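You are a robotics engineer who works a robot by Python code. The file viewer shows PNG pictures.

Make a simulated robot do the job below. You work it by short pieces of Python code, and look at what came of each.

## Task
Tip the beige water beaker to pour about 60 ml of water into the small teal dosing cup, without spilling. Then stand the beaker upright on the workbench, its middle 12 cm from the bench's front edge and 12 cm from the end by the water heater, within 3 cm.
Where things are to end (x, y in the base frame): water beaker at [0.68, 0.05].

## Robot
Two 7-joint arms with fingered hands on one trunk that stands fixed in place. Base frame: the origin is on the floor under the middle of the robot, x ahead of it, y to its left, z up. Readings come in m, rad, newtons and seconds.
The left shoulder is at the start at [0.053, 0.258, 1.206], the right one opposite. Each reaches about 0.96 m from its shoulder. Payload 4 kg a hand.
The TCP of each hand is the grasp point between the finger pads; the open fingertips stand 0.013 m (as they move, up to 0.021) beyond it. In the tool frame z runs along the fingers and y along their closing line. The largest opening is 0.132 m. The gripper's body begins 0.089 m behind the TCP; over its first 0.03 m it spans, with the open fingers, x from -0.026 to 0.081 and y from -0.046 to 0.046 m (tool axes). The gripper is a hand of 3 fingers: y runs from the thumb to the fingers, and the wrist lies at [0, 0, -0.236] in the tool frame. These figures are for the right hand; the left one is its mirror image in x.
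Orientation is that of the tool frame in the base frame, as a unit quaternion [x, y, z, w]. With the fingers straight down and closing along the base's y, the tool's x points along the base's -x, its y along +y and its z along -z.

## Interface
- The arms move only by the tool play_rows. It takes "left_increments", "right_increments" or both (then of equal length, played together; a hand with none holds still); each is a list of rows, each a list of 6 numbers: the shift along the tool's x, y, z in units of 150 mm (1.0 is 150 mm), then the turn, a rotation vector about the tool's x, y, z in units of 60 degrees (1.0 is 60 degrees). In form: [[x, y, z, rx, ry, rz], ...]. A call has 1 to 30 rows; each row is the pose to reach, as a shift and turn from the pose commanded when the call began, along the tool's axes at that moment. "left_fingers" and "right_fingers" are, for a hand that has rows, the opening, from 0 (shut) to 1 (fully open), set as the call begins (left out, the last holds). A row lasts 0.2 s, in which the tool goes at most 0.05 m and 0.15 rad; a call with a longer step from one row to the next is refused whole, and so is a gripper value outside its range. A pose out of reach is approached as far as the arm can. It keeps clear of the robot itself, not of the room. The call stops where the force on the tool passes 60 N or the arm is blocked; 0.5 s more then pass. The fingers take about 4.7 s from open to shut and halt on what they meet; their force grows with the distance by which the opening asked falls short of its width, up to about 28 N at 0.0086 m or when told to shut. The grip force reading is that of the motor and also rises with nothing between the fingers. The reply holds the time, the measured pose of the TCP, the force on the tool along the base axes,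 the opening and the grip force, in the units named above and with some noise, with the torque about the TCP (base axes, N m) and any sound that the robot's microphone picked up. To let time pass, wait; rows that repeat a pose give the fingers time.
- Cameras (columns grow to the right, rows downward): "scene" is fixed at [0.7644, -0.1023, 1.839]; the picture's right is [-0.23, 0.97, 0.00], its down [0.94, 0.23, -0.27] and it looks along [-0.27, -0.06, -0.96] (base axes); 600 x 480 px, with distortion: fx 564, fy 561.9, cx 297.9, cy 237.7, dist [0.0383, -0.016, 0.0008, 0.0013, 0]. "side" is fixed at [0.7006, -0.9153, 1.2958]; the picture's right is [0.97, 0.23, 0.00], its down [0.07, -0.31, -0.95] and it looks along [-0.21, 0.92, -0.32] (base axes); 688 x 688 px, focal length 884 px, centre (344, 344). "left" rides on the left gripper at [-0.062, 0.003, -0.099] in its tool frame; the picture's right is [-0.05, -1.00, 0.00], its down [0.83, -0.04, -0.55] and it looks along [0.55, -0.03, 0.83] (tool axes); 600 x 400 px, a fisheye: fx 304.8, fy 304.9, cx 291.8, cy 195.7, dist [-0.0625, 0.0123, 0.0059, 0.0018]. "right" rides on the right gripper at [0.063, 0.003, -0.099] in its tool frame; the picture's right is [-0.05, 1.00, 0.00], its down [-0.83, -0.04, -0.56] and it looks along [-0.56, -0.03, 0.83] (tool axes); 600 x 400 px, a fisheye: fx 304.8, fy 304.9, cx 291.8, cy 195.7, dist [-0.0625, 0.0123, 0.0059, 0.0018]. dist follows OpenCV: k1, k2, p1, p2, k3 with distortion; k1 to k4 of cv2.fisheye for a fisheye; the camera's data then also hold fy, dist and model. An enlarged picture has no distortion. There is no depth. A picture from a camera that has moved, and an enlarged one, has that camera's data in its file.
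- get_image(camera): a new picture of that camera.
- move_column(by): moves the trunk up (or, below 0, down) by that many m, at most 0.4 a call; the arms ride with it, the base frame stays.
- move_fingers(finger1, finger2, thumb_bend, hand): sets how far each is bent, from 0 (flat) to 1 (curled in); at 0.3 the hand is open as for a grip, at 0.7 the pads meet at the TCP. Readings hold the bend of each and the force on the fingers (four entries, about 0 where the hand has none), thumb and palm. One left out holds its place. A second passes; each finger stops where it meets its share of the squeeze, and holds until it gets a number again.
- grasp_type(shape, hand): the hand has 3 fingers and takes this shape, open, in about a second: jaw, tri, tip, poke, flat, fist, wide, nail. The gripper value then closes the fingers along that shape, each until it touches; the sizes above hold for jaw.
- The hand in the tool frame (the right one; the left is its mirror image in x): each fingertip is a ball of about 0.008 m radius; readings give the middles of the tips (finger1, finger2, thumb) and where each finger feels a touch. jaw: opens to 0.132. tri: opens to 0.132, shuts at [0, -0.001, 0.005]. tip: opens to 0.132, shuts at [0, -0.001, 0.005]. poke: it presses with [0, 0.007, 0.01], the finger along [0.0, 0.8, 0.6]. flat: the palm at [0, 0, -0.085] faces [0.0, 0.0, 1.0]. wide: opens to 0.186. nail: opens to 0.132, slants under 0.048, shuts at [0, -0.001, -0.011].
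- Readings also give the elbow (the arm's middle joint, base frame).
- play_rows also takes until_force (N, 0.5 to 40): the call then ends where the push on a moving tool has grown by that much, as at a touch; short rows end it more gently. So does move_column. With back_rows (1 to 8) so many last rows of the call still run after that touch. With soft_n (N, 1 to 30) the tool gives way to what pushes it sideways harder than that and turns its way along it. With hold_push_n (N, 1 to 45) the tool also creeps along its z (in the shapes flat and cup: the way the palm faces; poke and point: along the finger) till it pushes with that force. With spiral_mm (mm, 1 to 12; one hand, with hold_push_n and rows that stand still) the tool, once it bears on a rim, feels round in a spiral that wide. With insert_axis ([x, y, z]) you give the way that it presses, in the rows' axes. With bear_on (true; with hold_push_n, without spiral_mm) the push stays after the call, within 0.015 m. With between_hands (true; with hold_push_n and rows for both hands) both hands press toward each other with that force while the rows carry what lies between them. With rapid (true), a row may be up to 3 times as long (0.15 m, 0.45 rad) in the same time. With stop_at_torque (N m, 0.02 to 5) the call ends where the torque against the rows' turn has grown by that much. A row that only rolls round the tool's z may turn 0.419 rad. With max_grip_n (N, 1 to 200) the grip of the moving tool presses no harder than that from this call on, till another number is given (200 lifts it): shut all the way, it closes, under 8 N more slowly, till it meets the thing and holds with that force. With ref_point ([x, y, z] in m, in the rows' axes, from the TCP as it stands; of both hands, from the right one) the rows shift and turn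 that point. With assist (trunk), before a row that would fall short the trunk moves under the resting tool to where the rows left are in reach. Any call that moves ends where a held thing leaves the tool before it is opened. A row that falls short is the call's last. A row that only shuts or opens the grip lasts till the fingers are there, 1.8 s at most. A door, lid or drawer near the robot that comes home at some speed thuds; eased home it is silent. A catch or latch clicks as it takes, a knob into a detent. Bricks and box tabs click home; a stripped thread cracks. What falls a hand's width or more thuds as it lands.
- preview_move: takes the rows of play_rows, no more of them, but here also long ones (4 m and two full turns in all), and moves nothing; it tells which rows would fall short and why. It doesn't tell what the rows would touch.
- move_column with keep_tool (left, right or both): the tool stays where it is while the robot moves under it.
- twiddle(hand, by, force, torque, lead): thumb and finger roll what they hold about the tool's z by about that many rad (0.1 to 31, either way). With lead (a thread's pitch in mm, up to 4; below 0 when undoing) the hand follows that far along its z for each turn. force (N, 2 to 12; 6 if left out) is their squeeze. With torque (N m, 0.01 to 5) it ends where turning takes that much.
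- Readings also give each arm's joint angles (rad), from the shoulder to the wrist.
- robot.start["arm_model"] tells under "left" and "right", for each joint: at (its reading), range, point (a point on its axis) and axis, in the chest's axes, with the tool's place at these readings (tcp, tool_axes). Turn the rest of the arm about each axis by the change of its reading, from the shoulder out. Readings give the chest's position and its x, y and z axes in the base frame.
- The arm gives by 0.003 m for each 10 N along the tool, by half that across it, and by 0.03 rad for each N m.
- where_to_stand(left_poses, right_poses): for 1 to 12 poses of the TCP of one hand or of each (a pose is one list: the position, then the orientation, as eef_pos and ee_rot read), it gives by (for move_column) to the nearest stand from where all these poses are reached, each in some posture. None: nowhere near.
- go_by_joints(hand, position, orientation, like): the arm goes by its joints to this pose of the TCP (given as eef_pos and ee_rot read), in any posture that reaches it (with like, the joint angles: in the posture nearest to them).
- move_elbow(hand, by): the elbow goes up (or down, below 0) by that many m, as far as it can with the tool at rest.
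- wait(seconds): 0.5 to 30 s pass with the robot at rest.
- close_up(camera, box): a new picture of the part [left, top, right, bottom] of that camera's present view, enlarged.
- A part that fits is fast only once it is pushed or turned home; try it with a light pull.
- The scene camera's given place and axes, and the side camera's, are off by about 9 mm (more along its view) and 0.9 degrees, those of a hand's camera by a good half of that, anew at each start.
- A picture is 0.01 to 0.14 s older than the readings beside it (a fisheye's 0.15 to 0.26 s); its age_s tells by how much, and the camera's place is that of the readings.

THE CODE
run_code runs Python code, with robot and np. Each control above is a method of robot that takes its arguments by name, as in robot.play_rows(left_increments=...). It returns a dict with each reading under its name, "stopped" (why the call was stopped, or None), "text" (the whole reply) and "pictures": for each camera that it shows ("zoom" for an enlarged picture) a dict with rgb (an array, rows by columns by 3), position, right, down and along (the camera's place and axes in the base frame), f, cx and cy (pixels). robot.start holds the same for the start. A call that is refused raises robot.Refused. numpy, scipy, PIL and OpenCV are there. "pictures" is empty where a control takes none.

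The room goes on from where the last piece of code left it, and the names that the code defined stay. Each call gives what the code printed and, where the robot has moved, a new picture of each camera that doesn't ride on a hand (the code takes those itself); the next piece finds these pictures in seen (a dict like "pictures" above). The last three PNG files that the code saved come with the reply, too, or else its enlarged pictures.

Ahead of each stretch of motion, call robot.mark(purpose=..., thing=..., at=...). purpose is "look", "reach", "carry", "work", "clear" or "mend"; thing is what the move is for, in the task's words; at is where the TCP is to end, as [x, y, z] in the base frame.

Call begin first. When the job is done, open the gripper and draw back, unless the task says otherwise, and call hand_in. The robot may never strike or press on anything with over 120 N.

Request:
begin()

```text
The code runs in /workdir/runs/start0.
time_s: 0.0
left_eef_pos: [0.4898, 0.0353, 1.2574]
left_ee_rot: [0.0, 1.0, 0.002, -0.001]
left_contact_force: [-0.3, -1.0, -0.3]
left_wrist_torque: [-0.02, 0.03, -0.04]
left_gripper_width: 0.1317
left_grasp_force: 0.0
left_shape: jaw
left_bend: [0.3, 0.3, 0.3]
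left_finger forces: [0.0, 0.1, 0.1, 0.0, 0.0, 0.1]
left_fingertips: [[-0.0127, 0.0734, 0.0059], [0.0117, 0.0741, 0.0053], [-0.0001, -0.0745, 0.0042]]
left_joint angles: [2.061, 0.356, -1.311, 1.333, -1.307, 2.011, -0.489]
left_elbow: [0.3578, 0.3496, 1.3287]
right_eef_pos: [0.4656, -0.3227, 1.2137]
right_ee_rot: [0.001, 1.0, 0.001, -0.001]
right_contact_force: [-0.4, -0.1, -0.3]
right_wrist_torque: [0.01, -0.01, -0.03]
right_gripper_width: 0.1319
right_grasp_force: 0.0
right_shape: jaw
right_bend: [0.3, 0.3, 0.3]
right_finger forces: [0.1, 0.1, 0.1, 0.0, 0.0, 0.0]
right_fingertips: [[0.0115, 0.0737, 0.0046], [-0.0124, 0.0737, 0.005], [0.001, -0.075, 0.0044]]
right_joint angles: [-0.023, 2.382, 0.305, 1.735, -0.771, 1.511, 1.906]
right_elbow: [0.1206, -0.484, 1.4498]
trunk travel left (down, up): [-0.238, 0.224]
chest position: [0.018, -0.0015, 1.2099]
chest axes: [[0.9912, 0.0001, -0.1327], [0.0, 1.0, 0.0011], [0.1327, -0.0011, 0.9912]]
at 0 s; pictures: scene, side
```

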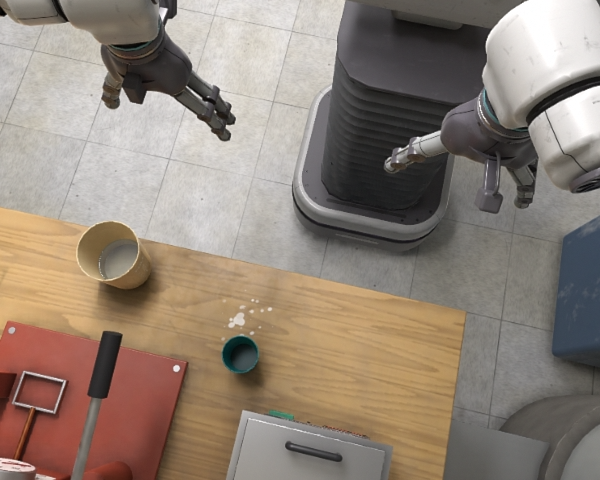

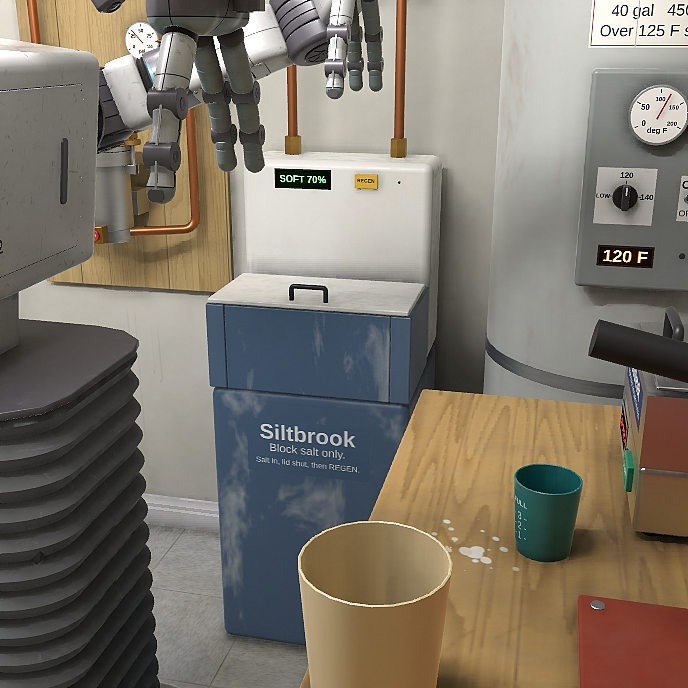

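```python
from PIL import Image
import json
def sv(r,name):
    p=r['pictures']; k=list(p.keys())[0]; Image.fromarray(p[k]['rgb']).save(name); return p[k]
print(robot.start.keys())
z1=sv(robot.close_up(camera='side',box=[490,445,610,575]),'z1.png')
z2=sv(robot.close_up(camera='scene',box=[60,205,170,305]),'z2.png')
z3=sv(robot.close_up(camera='scene',box=[195,290,295,390]),'z3.png')
for z in (z1,z2,z3): print({k:v for k,v in z.items() if k!='rgb'}, z['rgb'].shape)
print(robot.start['arm_model'])
```

```text
dict_keys(['stopped', 'text', 'time_s', 'left_eef_pos', 'left_ee_rot', 'left_contact_force', 'left_wrist_torque', 'left_gripper_width', 'left_grasp_force', 'left_shape', 'left_bend', 'left_finger forces', 'left_fingertips', 'left_joint angles', 'left_elbow', 'right_eef_pos', 'right_ee_rot', 'right_contact_force', 'right_wrist_torque', 'right_gripper_width', 'right_grasp_force', 'right_shape', 'right_bend', 'right_finger forces', 'right_fingertips', 'right_joint angles', 'right_elbow', 'trunk travel left (down, up)', 'chest position', 'chest axes', 'pictures', 'arm_model'])
{'position': array([ 0.7006, -0.9153,  1.2958]), 'right': array([0.9741, 0.2262, 0.    ]), 'down': array([ 0.0729, -0.3142, -0.9466]), 'along': array([-0.2141,  0.922 , -0.3225]), 'f': 4678.9, 'cx': -746.2, 'cy': -534.5, 'age_s': 0.116} (688, 688, 3)
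{'position': array([ 0.7644, -0.1023,  1.839 ]), 'right': array([-0.2339,  0.9723,  0.    ]), 'down': array([ 0.935 ,  0.225 , -0.2741]), 'along': array([-0.2665, -0.0641, -0.9617]), 'f': 2695.5, 'cx': 1170.9, 'cy': 156.5, 'age_s': 0.06} (479, 600, 3)
{'position': array([ 0.7644, -0.1023,  1.839 ]), 'right': array([-0.2339,  0.9723,  0.    ]), 'down': array([ 0.935 ,  0.225 , -0.2741]), 'along': array([-0.2665, -0.0641, -0.9617]), 'f': 2699.8, 'cx': 553.0, 'cy': -250.9, 'age_s': 0.06} (479, 600, 3)
{'left': {'at': [2.06106, 0.35535, -1.31057, 1.33308, -1.30812, 2.01079, -0.48852], 'range': [[-1.15192, 2.96706], [-0.40143, 2.56563], [-2.56563, 2.56563], [0.03491, 2.51327], [-2.86234, 2.86234], [-2.00713, 2.00713], [-3.00197, 3.00197]], 'point': [[0.0354, 0.1859, 0.0003], [0.0354, 0.2595, 0.0002], [0.1196, 0.295, 0.0454], [0.3213, 0.3492, 0.1632], [0.3886, 0.2715, 0.2312], [0.4236, 0.0388, 0.3452], [0.4311, 0.0387, 0.2907]], 'axis': [[-0.0001, -1.0, 0.0011], [-0.4741, 0.001, 0.8805], [-0.8255, -0.3483, -0.4441], [0.5369, -0.2421, -0.8081], [-0.3634, 0.7981, -0.4806], [0.8747, 0.4699, 0.119], [-0.1354, 0.0012, 0.9908]], 'slides': [False, False, False, False, False, False, False], 'tcp': [0.4556, 0.0385, 0.111], 'tool_axes': [[-0.9908, -0.0006, -0.1354], [-0.0004, 1.0, -0.0013], [0.1354, -0.0012, -0.9908]]}, 'right': {'at': [-0.02234, 2.38185, 0.30508, 1.73468, -0.77074, 1.51093, 1.90555], 'range': [[-1.15192, 2.96706], [-0.40143, 2.56563], [-2.56563, 2.56563], [0.03491, 2.51327], [-2.86234, 2.86234], [-2.00713, 2.00713], [-3.00197, 3.00197]], 'point': [[0.0354, -0.1833, 0.0007], [0.0354, -0.2569, 0.0007], [0.0367, -0.327, 0.0747], [0.0701, -0.4837, 0.2531], [0.1877, -0.465, 0.2848], [0.4053, -0.3206, 0.299], [0.4127, -0.3207, 0.2445]], 'axis': [[-0.0001, -1.0, 0.0011], [-0.9998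, 0.0002, 0.0185], [0.0133, -0.688, 0.7256], [-0.288, 0.6922, 0.6617], [0.9425, 0.3271, 0.068], [-0.3246, 0.9448, -0.0455], [0.1355, -0.0012, -0.9908]], 'slides': [False, False, False, False, False, False, False], 'tcp': [0.4373, -0.3209, 0.0649], 'tool_axes': [[-0.9908, 0.0008, -0.1355], [0.001, 1.0, -0.0011], [0.1355, -0.0012, -0.9908]]}}
at 0 s; pictures: z1.png, z2.png, z3.png
```

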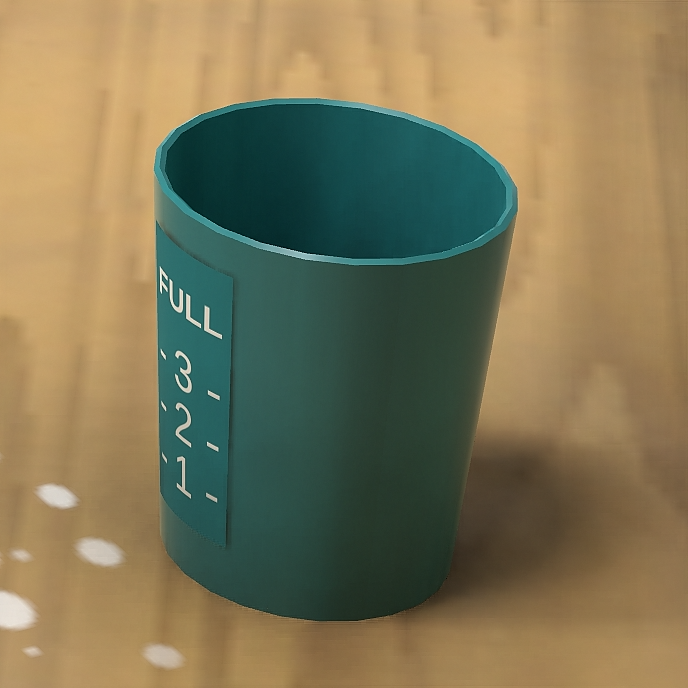

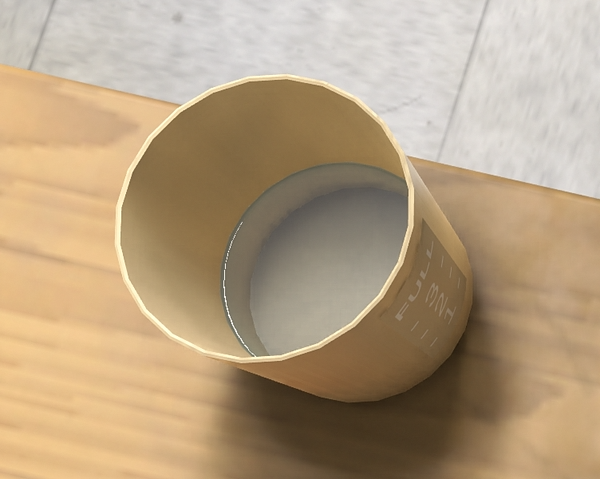

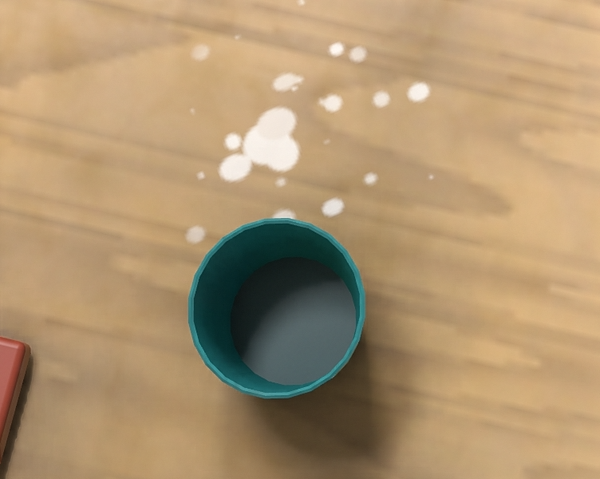

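```python
z4=sv(robot.close_up(camera='side',box=[280,500,468,688]),'z4.png')
hr0=sv(robot.get_image(camera='right'),'hr.png')
hl0=sv(robot.get_image(camera='left'),'hl.png')
for z in (z4,hr0,hl0): print({k:v for k,v in z.items() if k!='rgb'}, z['rgb'].shape)
print({k:v for k,v in robot.start['pictures']['scene'].items() if k!='rgb'})
```

```text
{'position': array([ 0.7006, -0.9153,  1.2958]), 'right': array([0.9741, 0.2262, 0.    ]), 'down': array([ 0.0729, -0.3142, -0.9466]), 'along': array([-0.2141,  0.922 , -0.3225]), 'f': 3235.4, 'cx': 234.2, 'cy': -570.9, 'age_s': 0.116} (688, 688, 3)
{'position': array([ 0.4022, -0.32  ,  1.3111]), 'right': array([ 5.300e-02,  9.986e-01, -7.000e-04]), 'down': array([ 0.8307, -0.0436,  0.5551]), 'along': array([ 0.5543, -0.0299, -0.8318]), 'f': 304.8, 'cx': 291.8, 'cy': 195.7, 'fy': 304.9, 'dist': array([-0.0625,  0.0123,  0.0059,  0.0018]), 'model': 'fisheye', 'age_s': 0.186} (400, 600, 3)
{'position': array([0.5524, 0.0392, 1.3561]), 'right': array([ 0.0519, -0.9986, -0.0017]), 'down': array([-0.8294, -0.044 ,  0.557 ]), 'along': array([-0.5563, -0.0274, -0.8305]), 'f': 304.8, 'cx': 291.8, 'cy': 195.7, 'fy': 304.9, 'dist': array([-0.0625,  0.0123,  0.0059,  0.0018]), 'model': 'fisheye', 'age_s': 0.226} (400, 600, 3)
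{'position': array([ 0.7644, -0.1023,  1.839 ]), 'right': array([-0.2339,  0.9723,  0.    ]), 'down': array([ 0.935 ,  0.225 , -0.2741]), 'along': array([-0.2665, -0.0641, -0.9617]), 'f': 564.0, 'cx': 297.9, 'cy': 237.7, 'fy': 561.9, 'dist': array([ 0.0383, -0.016 ,  0.0008,  0.0013,  0.    ]), 'model': 'radial', 'age_s': 0.06}
at 0 s; pictures: z4.png, hr.png, hl.png
```

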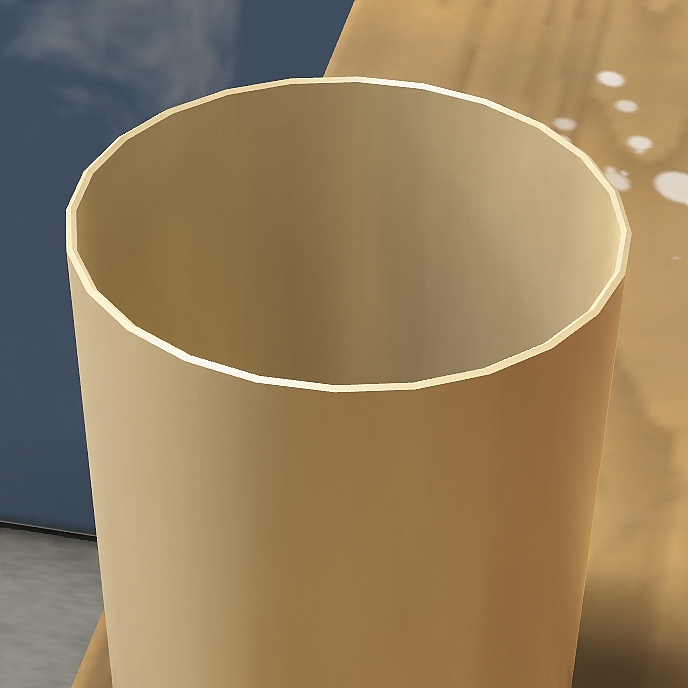

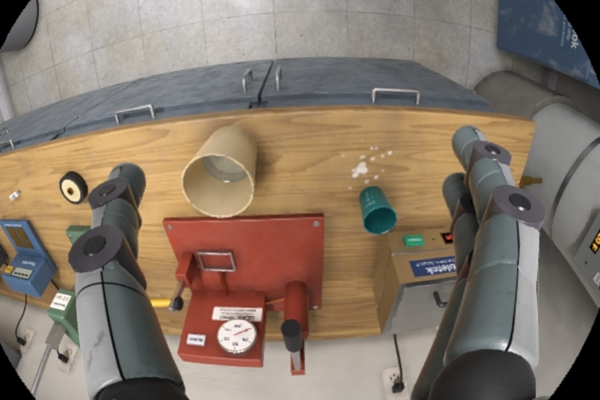

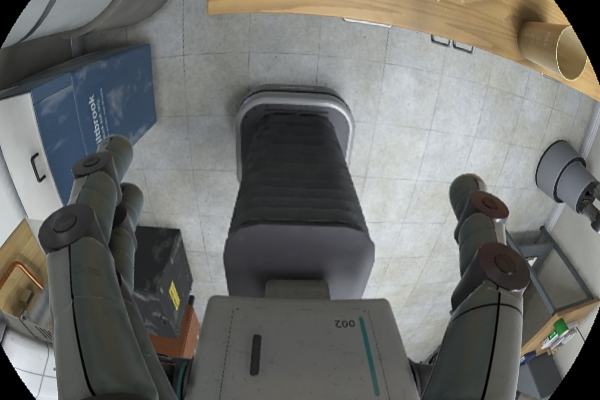

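```python
r1=sv(robot.close_up(camera='right',box=[165,115,285,225]),'r1.png')
r2=sv(robot.close_up(camera='right',box=[325,135,425,245]),'r2.png')
l1=sv(robot.close_up(camera='left',box=[500,0,600,100]),'l1.png')
for z in (r1,r2,l1): print({k:v for k,v in z.items() if k!='rgb'}, z['rgb'].shape)
```

```text
{'position': array([ 0.4022, -0.32  ,  1.3111]), 'right': array([ 5.300e-02,  9.986e-01, -7.000e-04]), 'down': array([ 0.8307, -0.0436,  0.5551]), 'along': array([ 0.5543, -0.0299, -0.8318]), 'f': 1366.2, 'cx': 630.3, 'cy': 429.5, 'age_s': 0.186} (600, 600, 3)
{'position': array([ 0.4022, -0.32  ,  1.3111]), 'right': array([ 5.300e-02,  9.986e-01, -7.000e-04]), 'down': array([ 0.8307, -0.0436,  0.5551]), 'along': array([ 0.5543, -0.0299, -0.8318]), 'f': 1512.4, 'cx': -147.5, 'cy': 331.6, 'age_s': 0.186} (600, 600, 3)
{'position': array([0.5524, 0.0392, 1.3561]), 'right': array([ 0.0519, -0.9986, -0.0017]), 'down': array([-0.8294, -0.044 ,  0.557 ]), 'along': array([-0.5563, -0.0274, -0.8305]), 'f': 345.9, 'cx': -142.1, 'cy': 741.7, 'age_s': 0.226} (600, 600, 3)
at 0 s; pictures: r1.png, r2.png, l1.png
```

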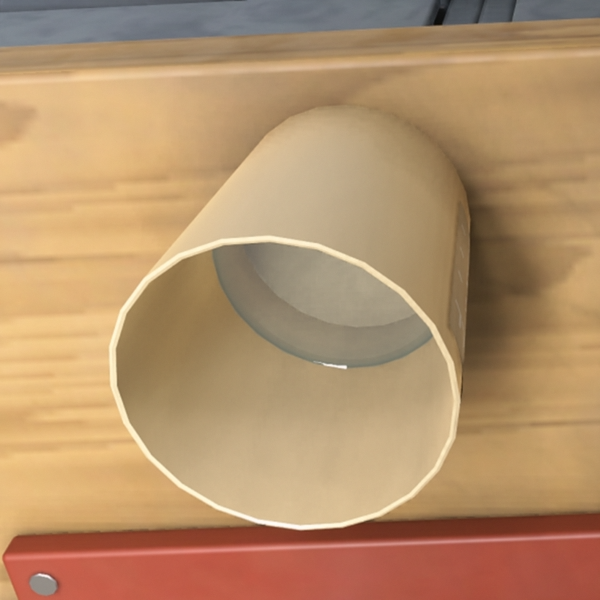

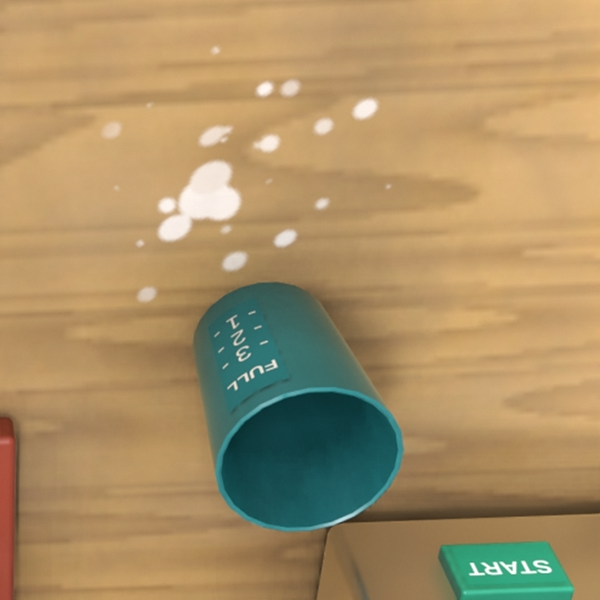

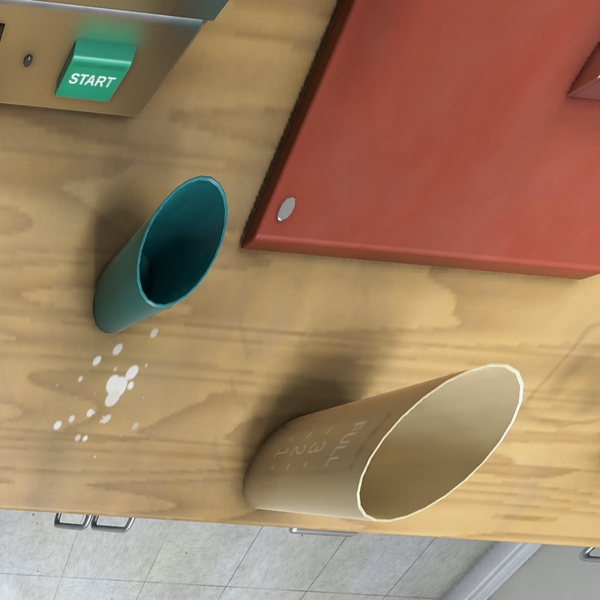

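```python
s5=sv(robot.close_up(camera='side',box=[410,440,630,660]),'s5.png')
s6=sv(robot.close_up(camera='side',box=[120,0,400,280]),'s6.png')
c5=sv(robot.close_up(camera='scene',box=[80,30,250,160]),'c5.png')
```

```text
at 0 s; pictures: s5.png, s6.png, c5.png
```

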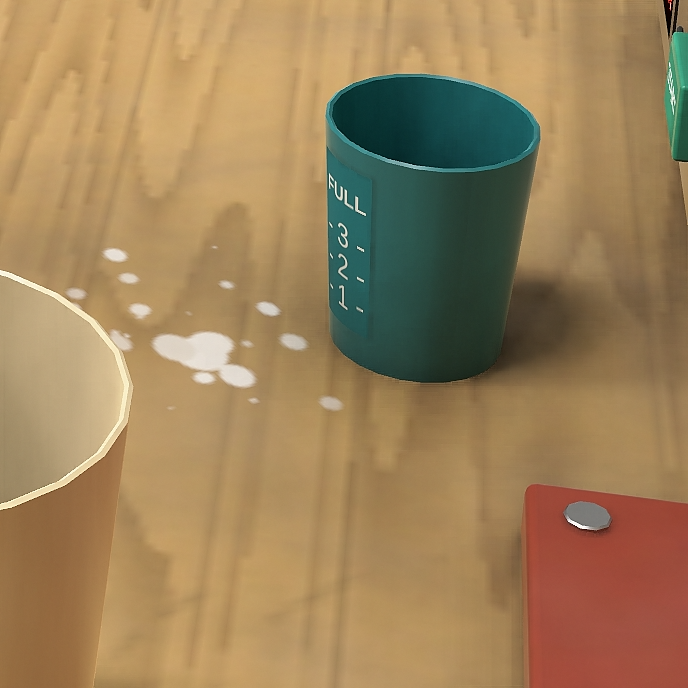

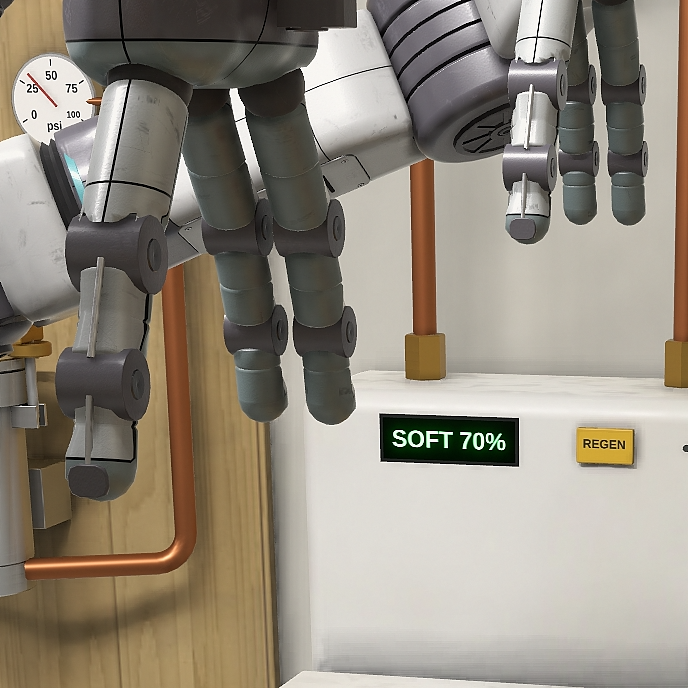

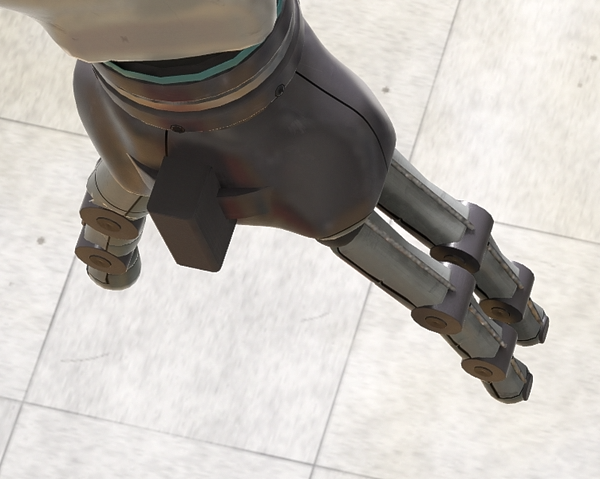

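```python
import cv2
from scipy.spatial.transform import Rotation as Rot
from scipy.optimize import least_squares
c6=sv(robot.close_up(camera='scene',box=[0,300,200,420]),'c6.png')
r3=sv(robot.close_up(camera='right',box=[270,170,370,270]),'r3.png')
c7=sv(robot.close_up(camera='scene',box=[370,130,550,330]),'c7.png')
def cen(z,u,v,r=12,ch=2):
    im=z['rgb'][:,:,ch].astype(float)
    u0,v0=int(round(u)),int(round(v))
    sub=im[v0-r:v0+r+1,u0-r:u0+r+1]
    bg=np.percentile(sub,15); pk=im[v0-1:v0+2,u0-1:u0+2].mean()
    m=(sub>(bg+pk)/2).astype(np.uint8)
    n,lab=cv2.connectedComponents(m); m=lab==lab[r,r]
    yy,xx=np.nonzero(m); return (xx.mean()+u0-r, yy.mean()+v0-r)
sp={'z3':dict(A=(418,92),B=(381,99),C=(357,54),D=(336,49),F=(333,207),G=(370,178),H=(195,234),I=(200,52)),
'r2':dict(A=(365,108),B=(323,126),C=(290,88),D=(265,89),F=(285,238),G=(322,203),H=(147,294),I=(111,130),L=(234,261)),
's5':dict(A=(115,255),B=(128,278),F=(268,309),G=(227,285),H=(331,403),L=(293,342)),
'l1':dict(A=(57,425),B=(72,419),F=(97,361),H=(154,333),L=(118,350),I=(136,426))}
for k in sp:
    for n,(u,v) in sp[k].items():
        sp[k][n]=cen(globals()[k],u,v,r=7 if k=='l1' else 17)
    print(k,{n:np.round(p,1).tolist() for n,p in sp[k].items()})
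```

```text
z3 {'A': [418.2, 91.6], 'B': [381.0, 98.8], 'C': [357.5, 53.7], 'D': [336.1, 48.6], 'F': [332.4, 206.8], 'G': [370.1, 178.2], 'H': [195.3, 233.9], 'I': [200.5, 51.8]}
r2 {'A': [365.0, 108.4], 'B': [323.2, 125.8], 'C': [289.8, 87.6], 'D': [264.4, 88.6], 'F': [285.0, 237.9], 'G': [321.6, 203.2], 'H': [146.5, 293.9], 'I': [111.6, 129.7], 'L': [234.2, 260.7]}
s5 {'A': [114.9, 254.6], 'B': [128.2, 277.8], 'F': [267.6, 308.4], 'G': [226.2, 284.2], 'H': [330.4, 402.9], 'L': [293.0, 341.5]}
l1 {'A': [57.1, 424.8], 'B': [71.3, 418.2], 'F': [96.6, 360.3], 'H': [153.6, 332.6], 'L': [117.1, 349.0], 'I': [134.9, 425.6]}
at 0 s; pictures: c6.png, r3.png, c7.png
```

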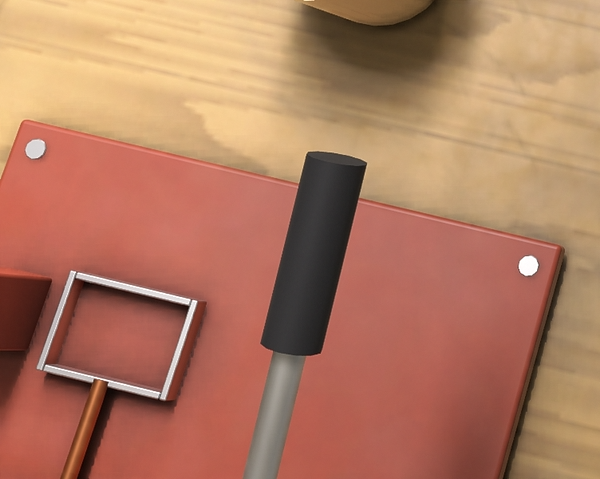

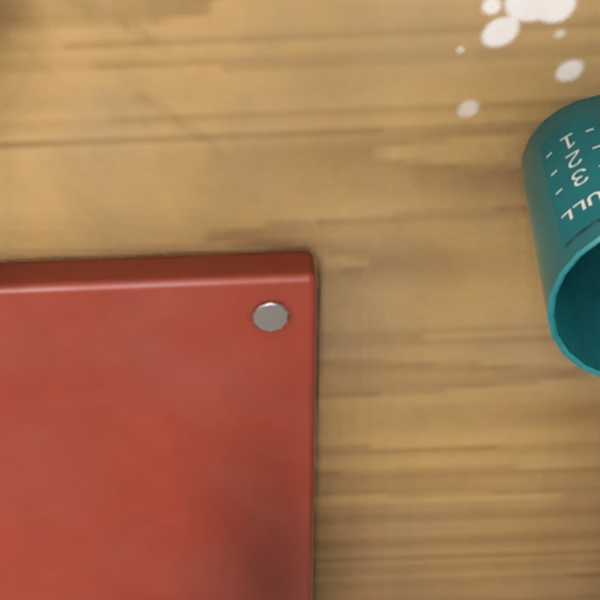

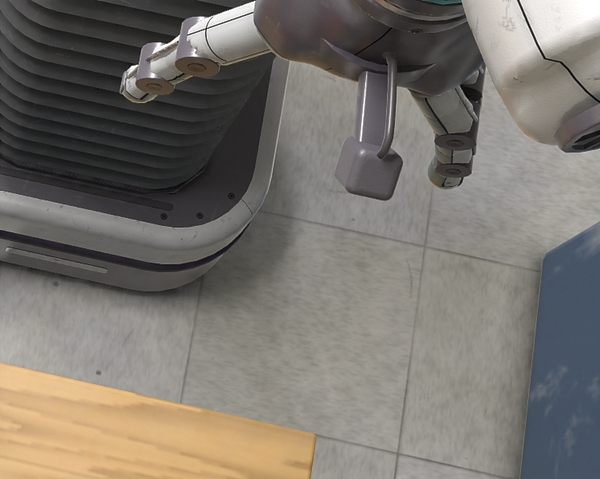

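```python
camof=dict(z1='side',z2='scene',z3='scene',z4='side',r1='right',r2='right',r3='right',l1='left',s5='side',s6='side',c5='scene',c6='scene',c7='scene')
cams=['scene','side','right','left']
def frame(z,d=None):
    R=np.array([z['right'],z['down'],z['along']]).T
    U,_,Vt=np.linalg.svd(R); R=U@Vt
    p=np.array(z['position'])
    if d is not None:
        p=p+R@d[:3]; R=R@Rot.from_rotvec(d[3:]).as_matrix()
    return p,R
def proj(z,P,d=None):
    p,R=frame(z,d); q=(np.atleast_2d(P)-p)@R
    return np.c_[z['f']*q[:,0]/q[:,2]+z['cx'], z['f']*q[:,1]/q[:,2]+z['cy']]
def ray(z,uv,d=None):
    p,R=frame(z,d); uv=np.atleast_2d(uv).astype(float)
    v=np.c_[(uv[:,0]-z['cx'])/z['f'],(uv[:,1]-z['cy'])/z['f'],np.ones(len(uv))]@R.T
    return p,v/np.linalg.norm(v,axis=1)[:,None]
def onz(z,uv,h,d=None):
    p,v=ray(z,uv,d); return p+v*((h-p[2])/v[:,2])[:,None]
st=robot.start
def tips(st,h): return np.array(st[h+'_eef_pos'])+Rot.from_quat(st[h+'_ee_rot']).apply(np.array(st[h+'_fingertips']))
TR,TL=tips(st,'right'),tips(st,'left')
known=[('s6',TR[0],(263,398)),('s6',TR[1],(330,400)),('s6',TR[2],(104,469)),('s6',TL[1],(580,208)),('s6',TL[0],(628,208)),('s6',TL[2],(528,224)),
('c5',TR[1],(508,382)),('c5',TR[0],(526,324)),('c5',TR[2],(118,268)),('c7',TL[2],(140,85))]
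for k,P,uv in known: print(k,proj(globals()[k],P).round(0),uv)
pts={'b1':[('c6',(527.5,265.5)),('r3',(270,317)),('s5',(587,515.5)),('l1',(286.5,209))],'b2':[('c6',(35,148.5)),('r1',(43,584.5))]}
rimB={'z2':[(275,76),(117,215),(119,250),(135,297),(195,350),(255,360),(325,345),(385,290),(411,225),(410,185),(385,125),(330,87),(210,91),(150,140)],
'z4':[(70,210),(72,250),(130,328),(260,379),(336,388),(415,385),(550,345),(622,272),(627,232),(580,155),(485,102),(357,79),(292,81),(170,111),(120,139)],
'r1':[(113,350),(122,310),(180,257),(270,239),(360,264),(428,322),(457,400),(440,470),(380,513),(305,526),(225,512),(153,463),(115,390)],
'l1':[(500,365),(521,385),(508,430),(440,503),(380,519),(360,490),(375,450),(440,385)]}
rimC={'z3':[(277,220),(191,308),(215,369),(277,395),(340,369),(363,308),(338,245),(215,246)],
'z1':[(158,165),(180,128),(250,104),(330,102),(430,124),(495,162),(514,197),(490,235),(410,260),(325,258),(245,240),(180,203)],
'r2':[(219,470),(240,422),(290,394),(340,390),(385,412),(400,450),(378,497),(330,523),(280,528),(235,506)],
'l1':[(205,178),(225,200),(222,235),(190,290),(158,306),(140,285),(143,245),(175,195)]}
names=sorted(set(n for k in sp for n in sp[k]))
def unpack(x):
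    D={c:x[6*i:6*i+6] for i,c in enumerate(cams)}; i=24
    zb=x[i]; i+=1
    S={n:np.r_[x[i+2*j:i+2*j+2],zb] for j,n in enumerate(names)}; i+=2*len(names)
    Q={n:x[i+3*j:i+3*j+3] for j,n in enumerate(pts)}; i+=3*len(pts)
    return D,zb,S,Q,x[i:i+4],x[i+4:i+8]
def angres(k,P,uv,D):
    p,v=ray(globals()[k],uv,D[camof[k]]); w=P-p
    return np.cross(v[0],w)
def res(x):
    D,zb,S,Q,B,C=unpack(x); r=[]
    for c in cams:
        s=1 if c in('scene','side') else .55
        r+=list(D[c]/(s*np.array([.005,.005,.008,.009,.009,.009])))
    for k in sp:
        for n,uv in sp[k].items(): r+=list(angres(k,S[n],uv,D)/.0004)
    for n in pts:
        for k,uv in pts[n]: r+=list(angres(k,Q[n],uv,D)/.0005)
    r.append((Q['b1'][2]-Q['b2'][2])/.0003)
    for k,P,uv in known: r+=list(angres(k,P,uv,D)/.0012)
    for rim,M in((rimB,B),(rimC,C)):
        for k in rim:
            W=onz(globals()[k],rim[k],M[2],D[camof[k]])
            r+=list((np.hypot(W[:,0]-M[0],W[:,1]-M[1])-M[3])/.0007)
    return np.array(r)
x0=np.r_[np.zeros(24),0.85,np.tile([.65,-.2],len(names)),[.75,-.3,.86,.75,-.6,.86],[.62,-.43,.98,.045],[.7,-.2,.92,.03]]
sol=least_squares(res,x0,x_scale=0.01); D,zb,S,Q,B,C=unpack(sol.x)
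print('cost',sol.cost,len(sol.fun))
for c in cams: print(c,D[c].round(4))
print(zb,Q,B,C)
cov=np.linalg.inv(sol.jac.T@sol.jac); print(np.sqrt(np.diag(cov))[[24]],np.sqrt(np.diag(cov))[-8:])
print('corner',onz(c7,[(316,435),(0,364),(311,478)],zb,D['scene']))
```

```text
s6 [[271. 391.]] (263, 398)
s6 [[343. 394.]] (330, 400)
s6 [[109. 463.]] (104, 469)
s6 [[583. 204.]] (580, 208)
s6 [[634. 206.]] (628, 208)
s6 [[533. 219.]] (528, 224)
c5 [[551. 375.]] (508, 382)
c5 [[569. 314.]] (526, 324)
c5 [[153. 251.]] (118, 268)
c7 [[183.  84.]] (140, 85)
cost 41.5144065442652 248
scene [ 0.0032 -0.0032 -0.0193 -0.0059  0.0172  0.0127]
side [ 0.0032 -0.0025 -0.0031 -0.0017 -0.0002 -0.0025]
right [-0.0007  0.0042  0.0016 -0.0073 -0.0005  0.0006]
left [ 0.0002  0.0014  0.007  -0.0025  0.0016 -0.0006]
0.8634512423115692 {'b1': array([ 0.76529184, -0.29513426,  0.88000967]), 'b2': array([ 0.76365855, -0.58404505,  0.87999057])} [ 0.61200987 -0.43100115  0.98249359  0.04892361] [ 0.72152209 -0.19118641  0.93270192  0.02877004]
[0.00178022] [0.00106669 0.00119207 0.00133356 0.00021003 0.00125629 0.00110637
 0.00155282 0.00015658]
corner [[ 0.55971544  0.17357909  0.86345124]
 [ 0.55891021 -0.06619331  0.86345124]
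 [ 0.59201096  0.17438836  0.86345124]]
at 0 s; pictures: none, as the robot has not moved
```

```python
def circfit(obs,c,z0,r0):
    def f(x):
        r=[]
        for k,uv in obs.items():
            W=onz(globals()[k],uv,x[0],D[camof[k]]); r+=list(np.hypot(W[:,0]-c[0],W[:,1]-c[1])-x[1])
        return np.array(r)
    s=least_squares(f,[z0,r0],x_scale=.01); return s.x.round(4), np.std(s.fun).round(5)
wat={'z2':[(221,272),(231,325),(228,236),(250,201),(290,173),(340,163),(380,168),(405,180)],'r1':[(213,255),(225,295),(260,337),(300,359),(345,367),(390,361),(430,339)]}
bot={'z2':[(250,280),(262,240),(300,203),(350,188),(400,195),(260,325),(280,352)],'r1':[(250,250),(265,283),(300,311),(360,327),(412,316)]}
base={'z2':[(350,402),(400,392),(440,362),(465,322),(472,280)],'r1':[(340,104),(300,113),(390,113),(435,142),(462,182)]}
print(circfit(wat,B,.89,.04),circfit(bot,B,.87,.04),circfit(base,B,.86,.04))
cb={'z1':[(163,553),(200,590),(260,614),(340,621),(400,612),(445,582)],'r2':[(270,282),(230,291),(203,315),(305,291)]}
ci={'z3':[(231,320),(250,277),(295,257),(340,275),(245,362),(290,385)]}
print(circfit(cb,C,.86,.025),circfit(ci,C,.865,.024))
def overlay(z,cam,circs,name,sc=2):
    im=cv2.resize(z['rgb'],None,fx=sc,fy=sc,interpolation=cv2.INTER_CUBIC)
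    t=np.linspace(0,2*np.pi,73)
    for (cx,cy,h,r) in circs:
        uv=(proj(z,np.c_[cx+r*np.cos(t),cy+r*np.sin(t),h+0*t],D[cam])+.5)*sc-.5
        for p in uv: cv2.circle(im,(int(round(p[0])),int(round(p[1]))),1,(255,0,0),-1)
    Image.fromarray(im).save(name)
w=circfit(wat,B,.89,.04)[0]; b=circfit(bot,B,.87,.04)[0]; ba=circfit(base,B,.86,.04)[0]
cs=[B,(B[0],B[1],*w),(B[0],B[1],*b),(B[0],B[1],*ba)]
overlay(z2,'scene',cs,'o1.png'); overlay(r1,'right',cs,'o2.png')
```

```text
(array([0.9017, 0.0411]), np.float64(0.00038)) (array([0.8817, 0.0362]), np.float64(0.00099)) (array([0.8621, 0.0405]), np.float64(0.00036))
(array([0.8623, 0.0242]), np.float64(0.00042)) (array([0.8574, 0.0229]), np.float64(0.0001))
at 0 s; pictures: o1.png, o2.png
```

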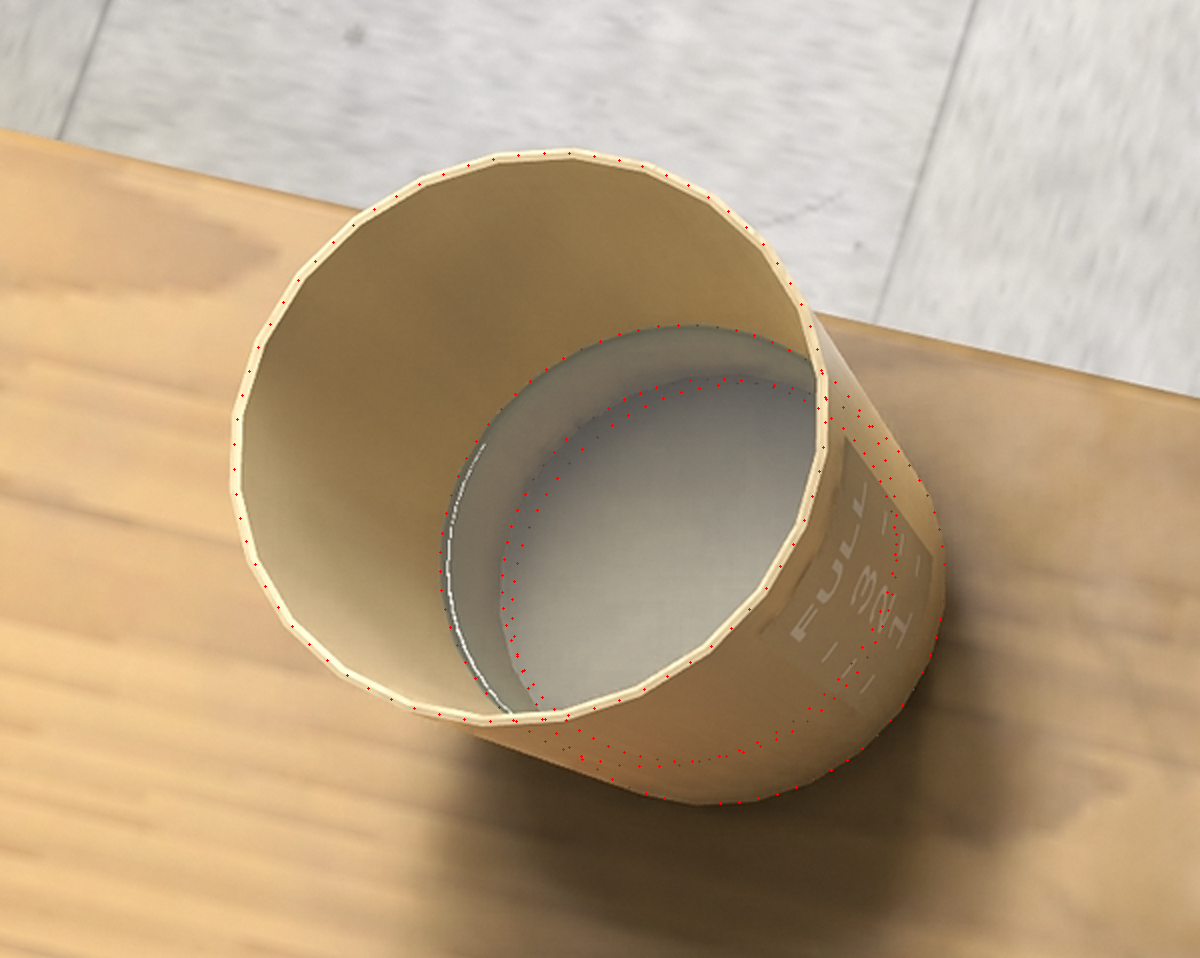

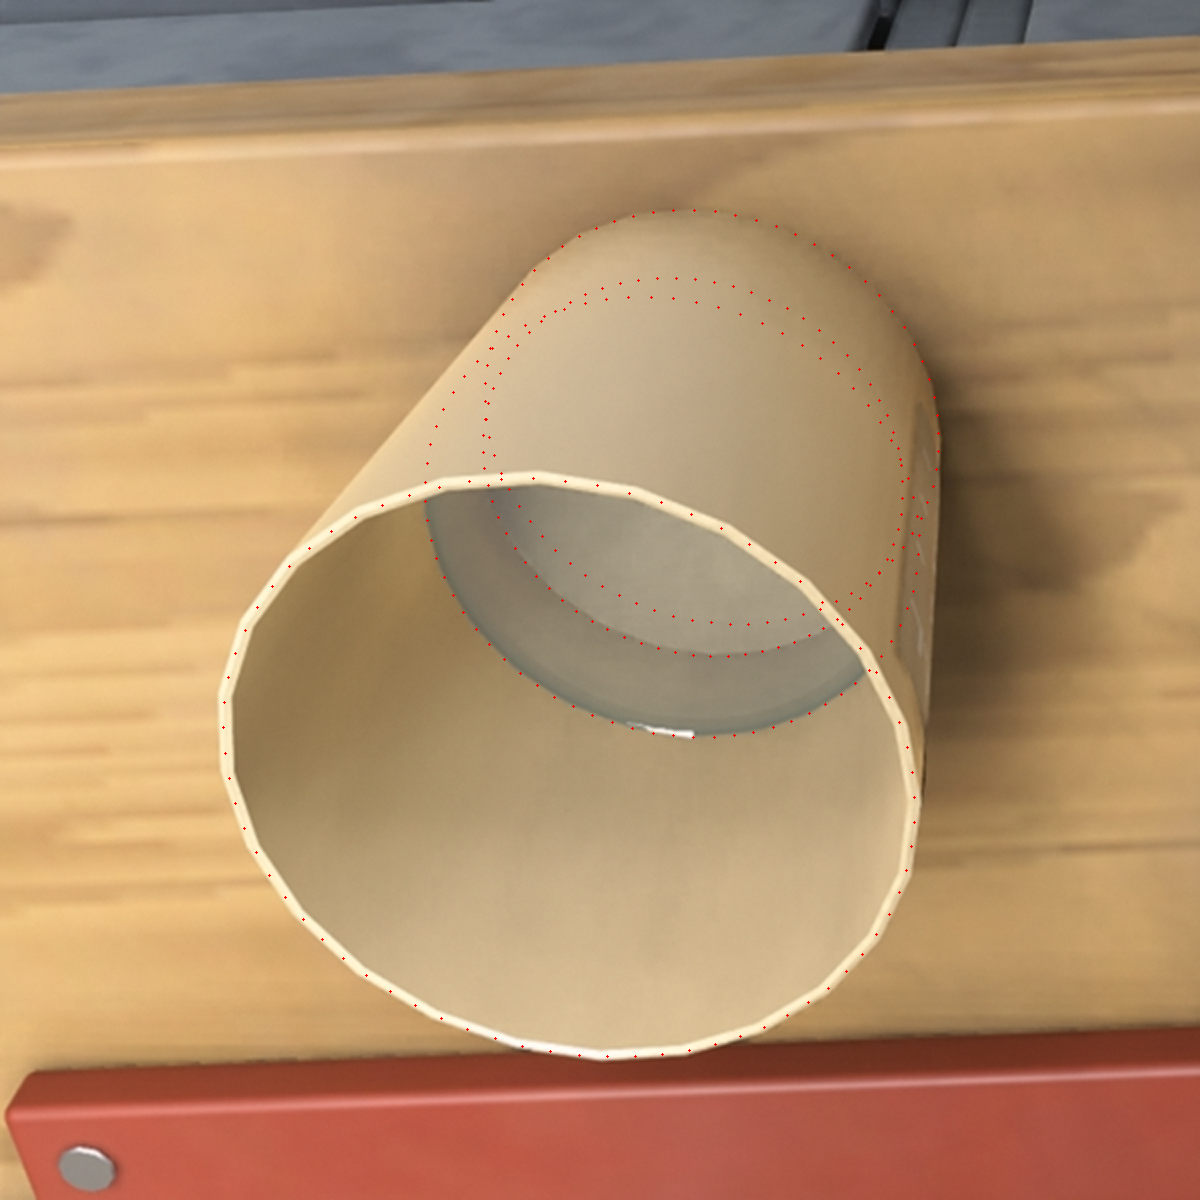

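```python
s7=sv(robot.close_up(camera='side',box=[560,290,688,418]),'s7.png')
s8=sv(robot.close_up(camera='side',box=[130,0,290,160]),'s8.png')
l2=sv(robot.close_up(camera='left',box=[520,130,600,250]),'l2.png')
```

```text
at 0 s; pictures: s7.png, s8.png, l2.png
```

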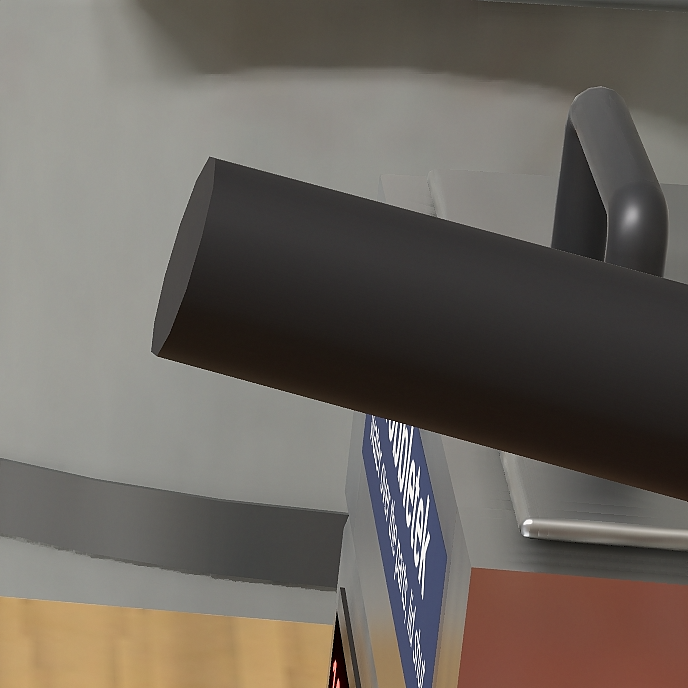

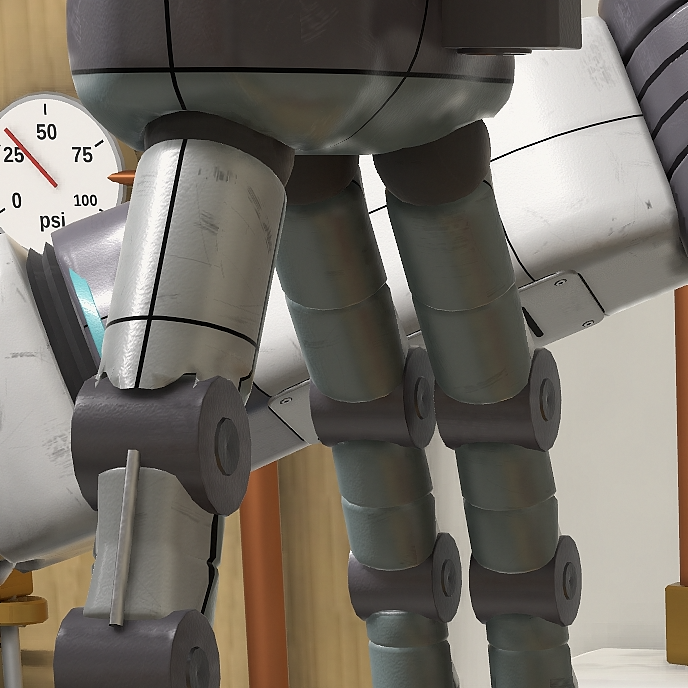

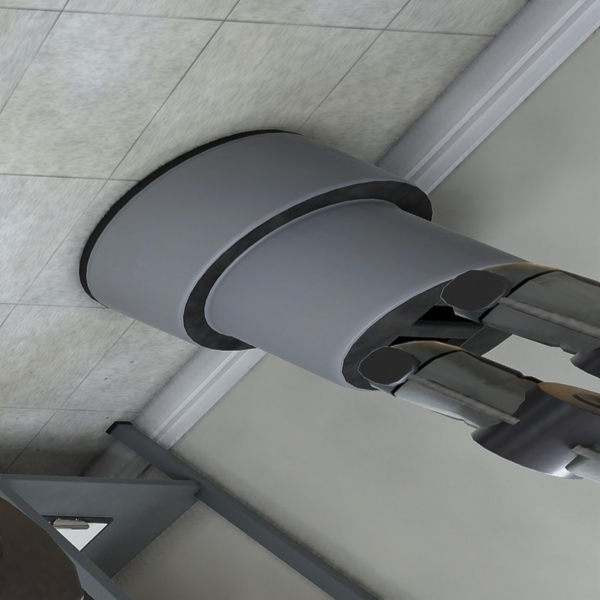

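```python
camof.update(s7='side',s8='side')
def tri(obs):
    A=np.zeros((3,3)); b=np.zeros(3); L=[]
    for z,cam,uv in obs:
        p,v=ray(z,uv,D[cam]); M=np.eye(3)-np.outer(v[0],v[0]); A+=M; b+=M@p; L.append((M,p))
    X=np.linalg.solve(A,b); return X.round(4),[round(np.linalg.norm(M@(X-p)),4) for M,p in L]
print('lever end',tri([(s7,'side',(184,256)),(c6,'scene',(336,159))]))
print('stub',tri([(s8,'side',(562,47)),(c5,'scene',(178,262))]), tri([(s8,'side',(581,47)),(c5,'scene',(219,271))]))
sd=robot.start['pictures']['side']; sc=robot.start['pictures']['scene']
print('box top front corner',tri([(s7,'side',(470,568)),(sc,'scene',(243,410))]))
print('box other', onz(sc,[(392,446),(280,413)],0.98,D['scene']))
print('box base',onz(sd,[(632,533)],zb+0.008,D['side']),onz(r2,[(328,527)],zb+0.008,D['right']))
print('start',tri([(r2,'right',(505,562)),(l1,'left',(92,82))]))
AM=robot.start['arm_model']
def fk(h,q,cp=None,cR=None):
    m=AM[h]; R=np.eye(3); t=np.zeros(3); P=[]
    for i in range(7):
        a=np.array(m['axis'][i]); a/=np.linalg.norm(a); p=np.array(m['point'][i])
        P.append(R@p+t)
        Ri=Rot.from_rotvec(a*(q[i]-m['at'][i])).as_matrix()
        t=R@(p-Ri@p)+t; R=R@Ri
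    T=np.array(m['tool_axes']).T
    cp=np.array(st['chest position']) if cp is None else cp; cR=np.array(st['chest axes']).T if cR is None else cR
    return cp+cR@(R@np.array(m['tcp'])+t), cR@R@T, np.array([cp+cR@p for p in P])
print(fk('right',st['right_joint angles']))
```

```text
lever end (array([ 0.74  , -0.3406,  1.1145]), [np.float64(0.0003), np.float64(0.0003)])
stub (array([ 0.5106, -0.3295,  1.3181]), [np.float64(0.0009), np.float64(0.0009)]) (array([ 0.5102, -0.317 ,  1.3181]), [np.float64(0.0003), np.float64(0.0003)])
box top front corner (array([ 0.8006, -0.1604,  1.0073]), [np.float64(0.0004), np.float64(0.0004)])
box other [[ 0.80375277  0.06329649  0.98      ]
 [ 0.79434097 -0.10772606  0.98      ]]
box base [[ 0.80124992 -0.16144729  0.87145124]] [[ 0.80552363 -0.15901883  0.87145124]]
start (array([ 0.7944, -0.1063,  0.9069]), [np.float64(0.0006), np.float64(0.0006)])
(array([ 0.45998415, -0.32244341,  1.21546314]), array([[-1.00006375e+00,  1.09223202e-03,  1.91101827e-03],
       [ 1.09614515e-03,  1.00000088e+00, -5.84476411e-04],
       [-1.91067489e-03, -6.11283481e-04, -1.00006514e+00]]), array([[ 0.05318137, -0.18479723,  1.20569463],
       [ 0.05318132, -0.25839723,  1.20561367],
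       [ 0.06433952, -0.32856741,  1.27871591],
       [ 0.121237  , -0.48543523,  1.45092544],
       [ 0.24201997, -0.4667322 ,  1.46664432],
       [ 0.45954757, -0.32228882,  1.45175024],
       [ 0.45959985, -0.32235498,  1.39674771]]))
at 0 s; pictures: none, as the robot has not moved
```

```python
Rr=Rot.from_quat(st['right_ee_rot']); pr=np.array(st['right_eef_pos'])
for n,a,b_ in [('f mid',(436,322),(337,236)),('f dist',(482,371),(350,333)),('t mid',(108,226),(154,262)),('t dist',(101,263),(139,381)),('f base',(340,228),(275,92))]:
    X,e=tri([(c5,'scene',a),(s6,'side',b_)]); print(n,Rr.inv().apply(X-pr).round(4),e)
def Rside(yaw,roll=0,pitch=0):
    # tool z horizontal at yaw, camera up; roll>0 tips the top toward the thumb side
    R0=np.array([[0,0,1],[0,-1,0],[1,0,0]],float).T
    return Rot.from_euler('z',yaw,degrees=True)*Rot.from_euler('y',pitch,degrees=True)*Rot.from_euler('x',-roll,degrees=True)*Rot.from_matrix(R0)
rng=np.array(AM['right']['range'])
def ik(p,R,q0,h='right',w=0.002,cp=None,cR=None):
    def f(q):
        P,M,_=fk(h,q,cp,cR); return np.r_[P-p,0.3*Rot.from_matrix(M@R.as_matrix().T).as_rotvec(),w*(q-q0)]
    s=least_squares(f,np.clip(q0,rng[:,0]+1e-3,rng[:,1]-1e-3),bounds=(rng[:,0],rng[:,1])); return s.x,np.linalg.norm(s.fun[:6])
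from scipy.spatial.transform import Slerp
def follow(poses,q,n=12):
    for (p0,R0),(p1,R1) in zip(poses[:-1],poses[1:]):
        sl=Slerp([0,1],Rot.concatenate([R0,R1])); em=0
        for t in np.linspace(0,1,n+1)[1:]:
            q,e=ik(np.array(p0)*(1-t)+np.array(p1)*t,sl(t),q); em=max(em,e)
        print(np.round(p1,3),q.round(2),round(em,4),'elbow',fk('right',q)[2][3].round(3))
    return q
print(Rside(0,70).as_matrix().round(2))
for gy in (-25,-10):
    poses=[(pr,Rr),([0.52,-0.40,0.93],Rside(gy)),([0.615,-0.432,0.925],Rside(gy)),([0.68,-0.29,0.96],Rside(-20)),([0.70,-0.26,0.98],Rside(-20,78)),([0.68,-0.29,0.96],Rside(-20)),([0.61,-0.19,0.96],Rside(5)),([0.68,0.05,0.925],Rside(30))]
    follow(poses,np.array(st['right_joint angles']))
    print(robot.where_to_stand(right_poses=[list(p)+list(R.as_quat()) for p,R in poses[1:]])['text'])
```

```text
f mid [-0.0194  0.0574 -0.0467] [np.float64(0.0007), np.float64(0.0007)]
f dist [-0.0193  0.069  -0.0166] [np.float64(0.0003), np.float64(0.0003)]
t mid [-0.0094 -0.0583 -0.0466] [np.float64(0.0003), np.float64(0.0003)]
t dist [-0.0092 -0.0702 -0.0178] [np.float64(0.0002), np.float64(0.0002)]
f base [-0.0124  0.0307 -0.0873] [np.float64(0.0008), np.float64(0.0008)]
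[[ 0.    0.    1.  ]
 [ 0.94 -0.34  0.  ]
 [ 0.34  0.94  0.  ]]
[ 0.52 -0.4   0.93] [-0.95  2.57  0.4   2.25 -2.86  1.78  1.02] 0.0599 elbow [ 0.324 -0.433  1.316]
[ 0.615 -0.432  0.925] [-0.96  2.57  0.4   1.98 -2.86  1.52  0.95] 0.0624 elbow [ 0.325 -0.433  1.314]
[ 0.68 -0.29  0.96] [-1.05  2.57  0.75  1.92 -2.86  1.46  0.65] 0.0614 elbow [ 0.336 -0.425  1.298]
[ 0.7  -0.26  0.98] [-1.08  2.57  0.85  1.88 -2.86  1.45 -0.8 ] 0.058 elbow [ 0.339 -0.424  1.292]
[ 0.68 -0.29  0.96] [-1.05  2.57  0.75  1.92 -2.86  1.46  0.65] 0.0584 elbow [ 0.336 -0.425  1.298]
[ 0.61 -0.19  0.96] [-0.9   2.57  0.77  2.21 -2.86  1.32  0.58] 0.1026 elbow [ 0.319 -0.425  1.339]
[0.68  0.05  0.925] [-1.15  2.57  1.1   1.88 -2.86  0.6   0.11] 0.1472 elbow [ 0.345 -0.42   1.278]
by: 0.0
[ 0.52 -0.4   0.93] [-0.78  2.57  0.34  2.35 -2.86  1.59  0.97] 0.1145 elbow [ 0.301 -0.435  1.359]
[ 0.615 -0.432  0.925] [-0.82  2.57  0.33  2.05 -2.86  1.32  0.9 ] 0.1166 elbow [ 0.306 -0.435  1.351]
[ 0.68 -0.29  0.96] [-1.05  2.57  0.75  1.92 -2.86  1.46  0.65] 0.1098 elbow [ 0.336 -0.425  1.298]
[ 0.7  -0.26  0.98] [-1.08  2.57  0.85  1.88 -2.86  1.45 -0.8 ] 0.058 elbow [ 0.339 -0.424  1.292]
[ 0.68 -0.29  0.96] [-1.05  2.57  0.75  1.92 -2.86  1.46  0.65] 0.0584 elbow [ 0.336 -0.425  1.298]
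[ 0.61 -0.19  0.96] [-0.9   2.57  0.77  2.21 -2.86  1.32  0.58] 0.1026 elbow [ 0.319 -0.425  1.339]
[0.68  0.05  0.925] [-1.15  2.57  1.1   1.88 -2.86  0.6   0.11] 0.1472 elbow [ 0.345 -0.42   1.278]
by: 0.0
at 0 s; pictures: scene, side
```

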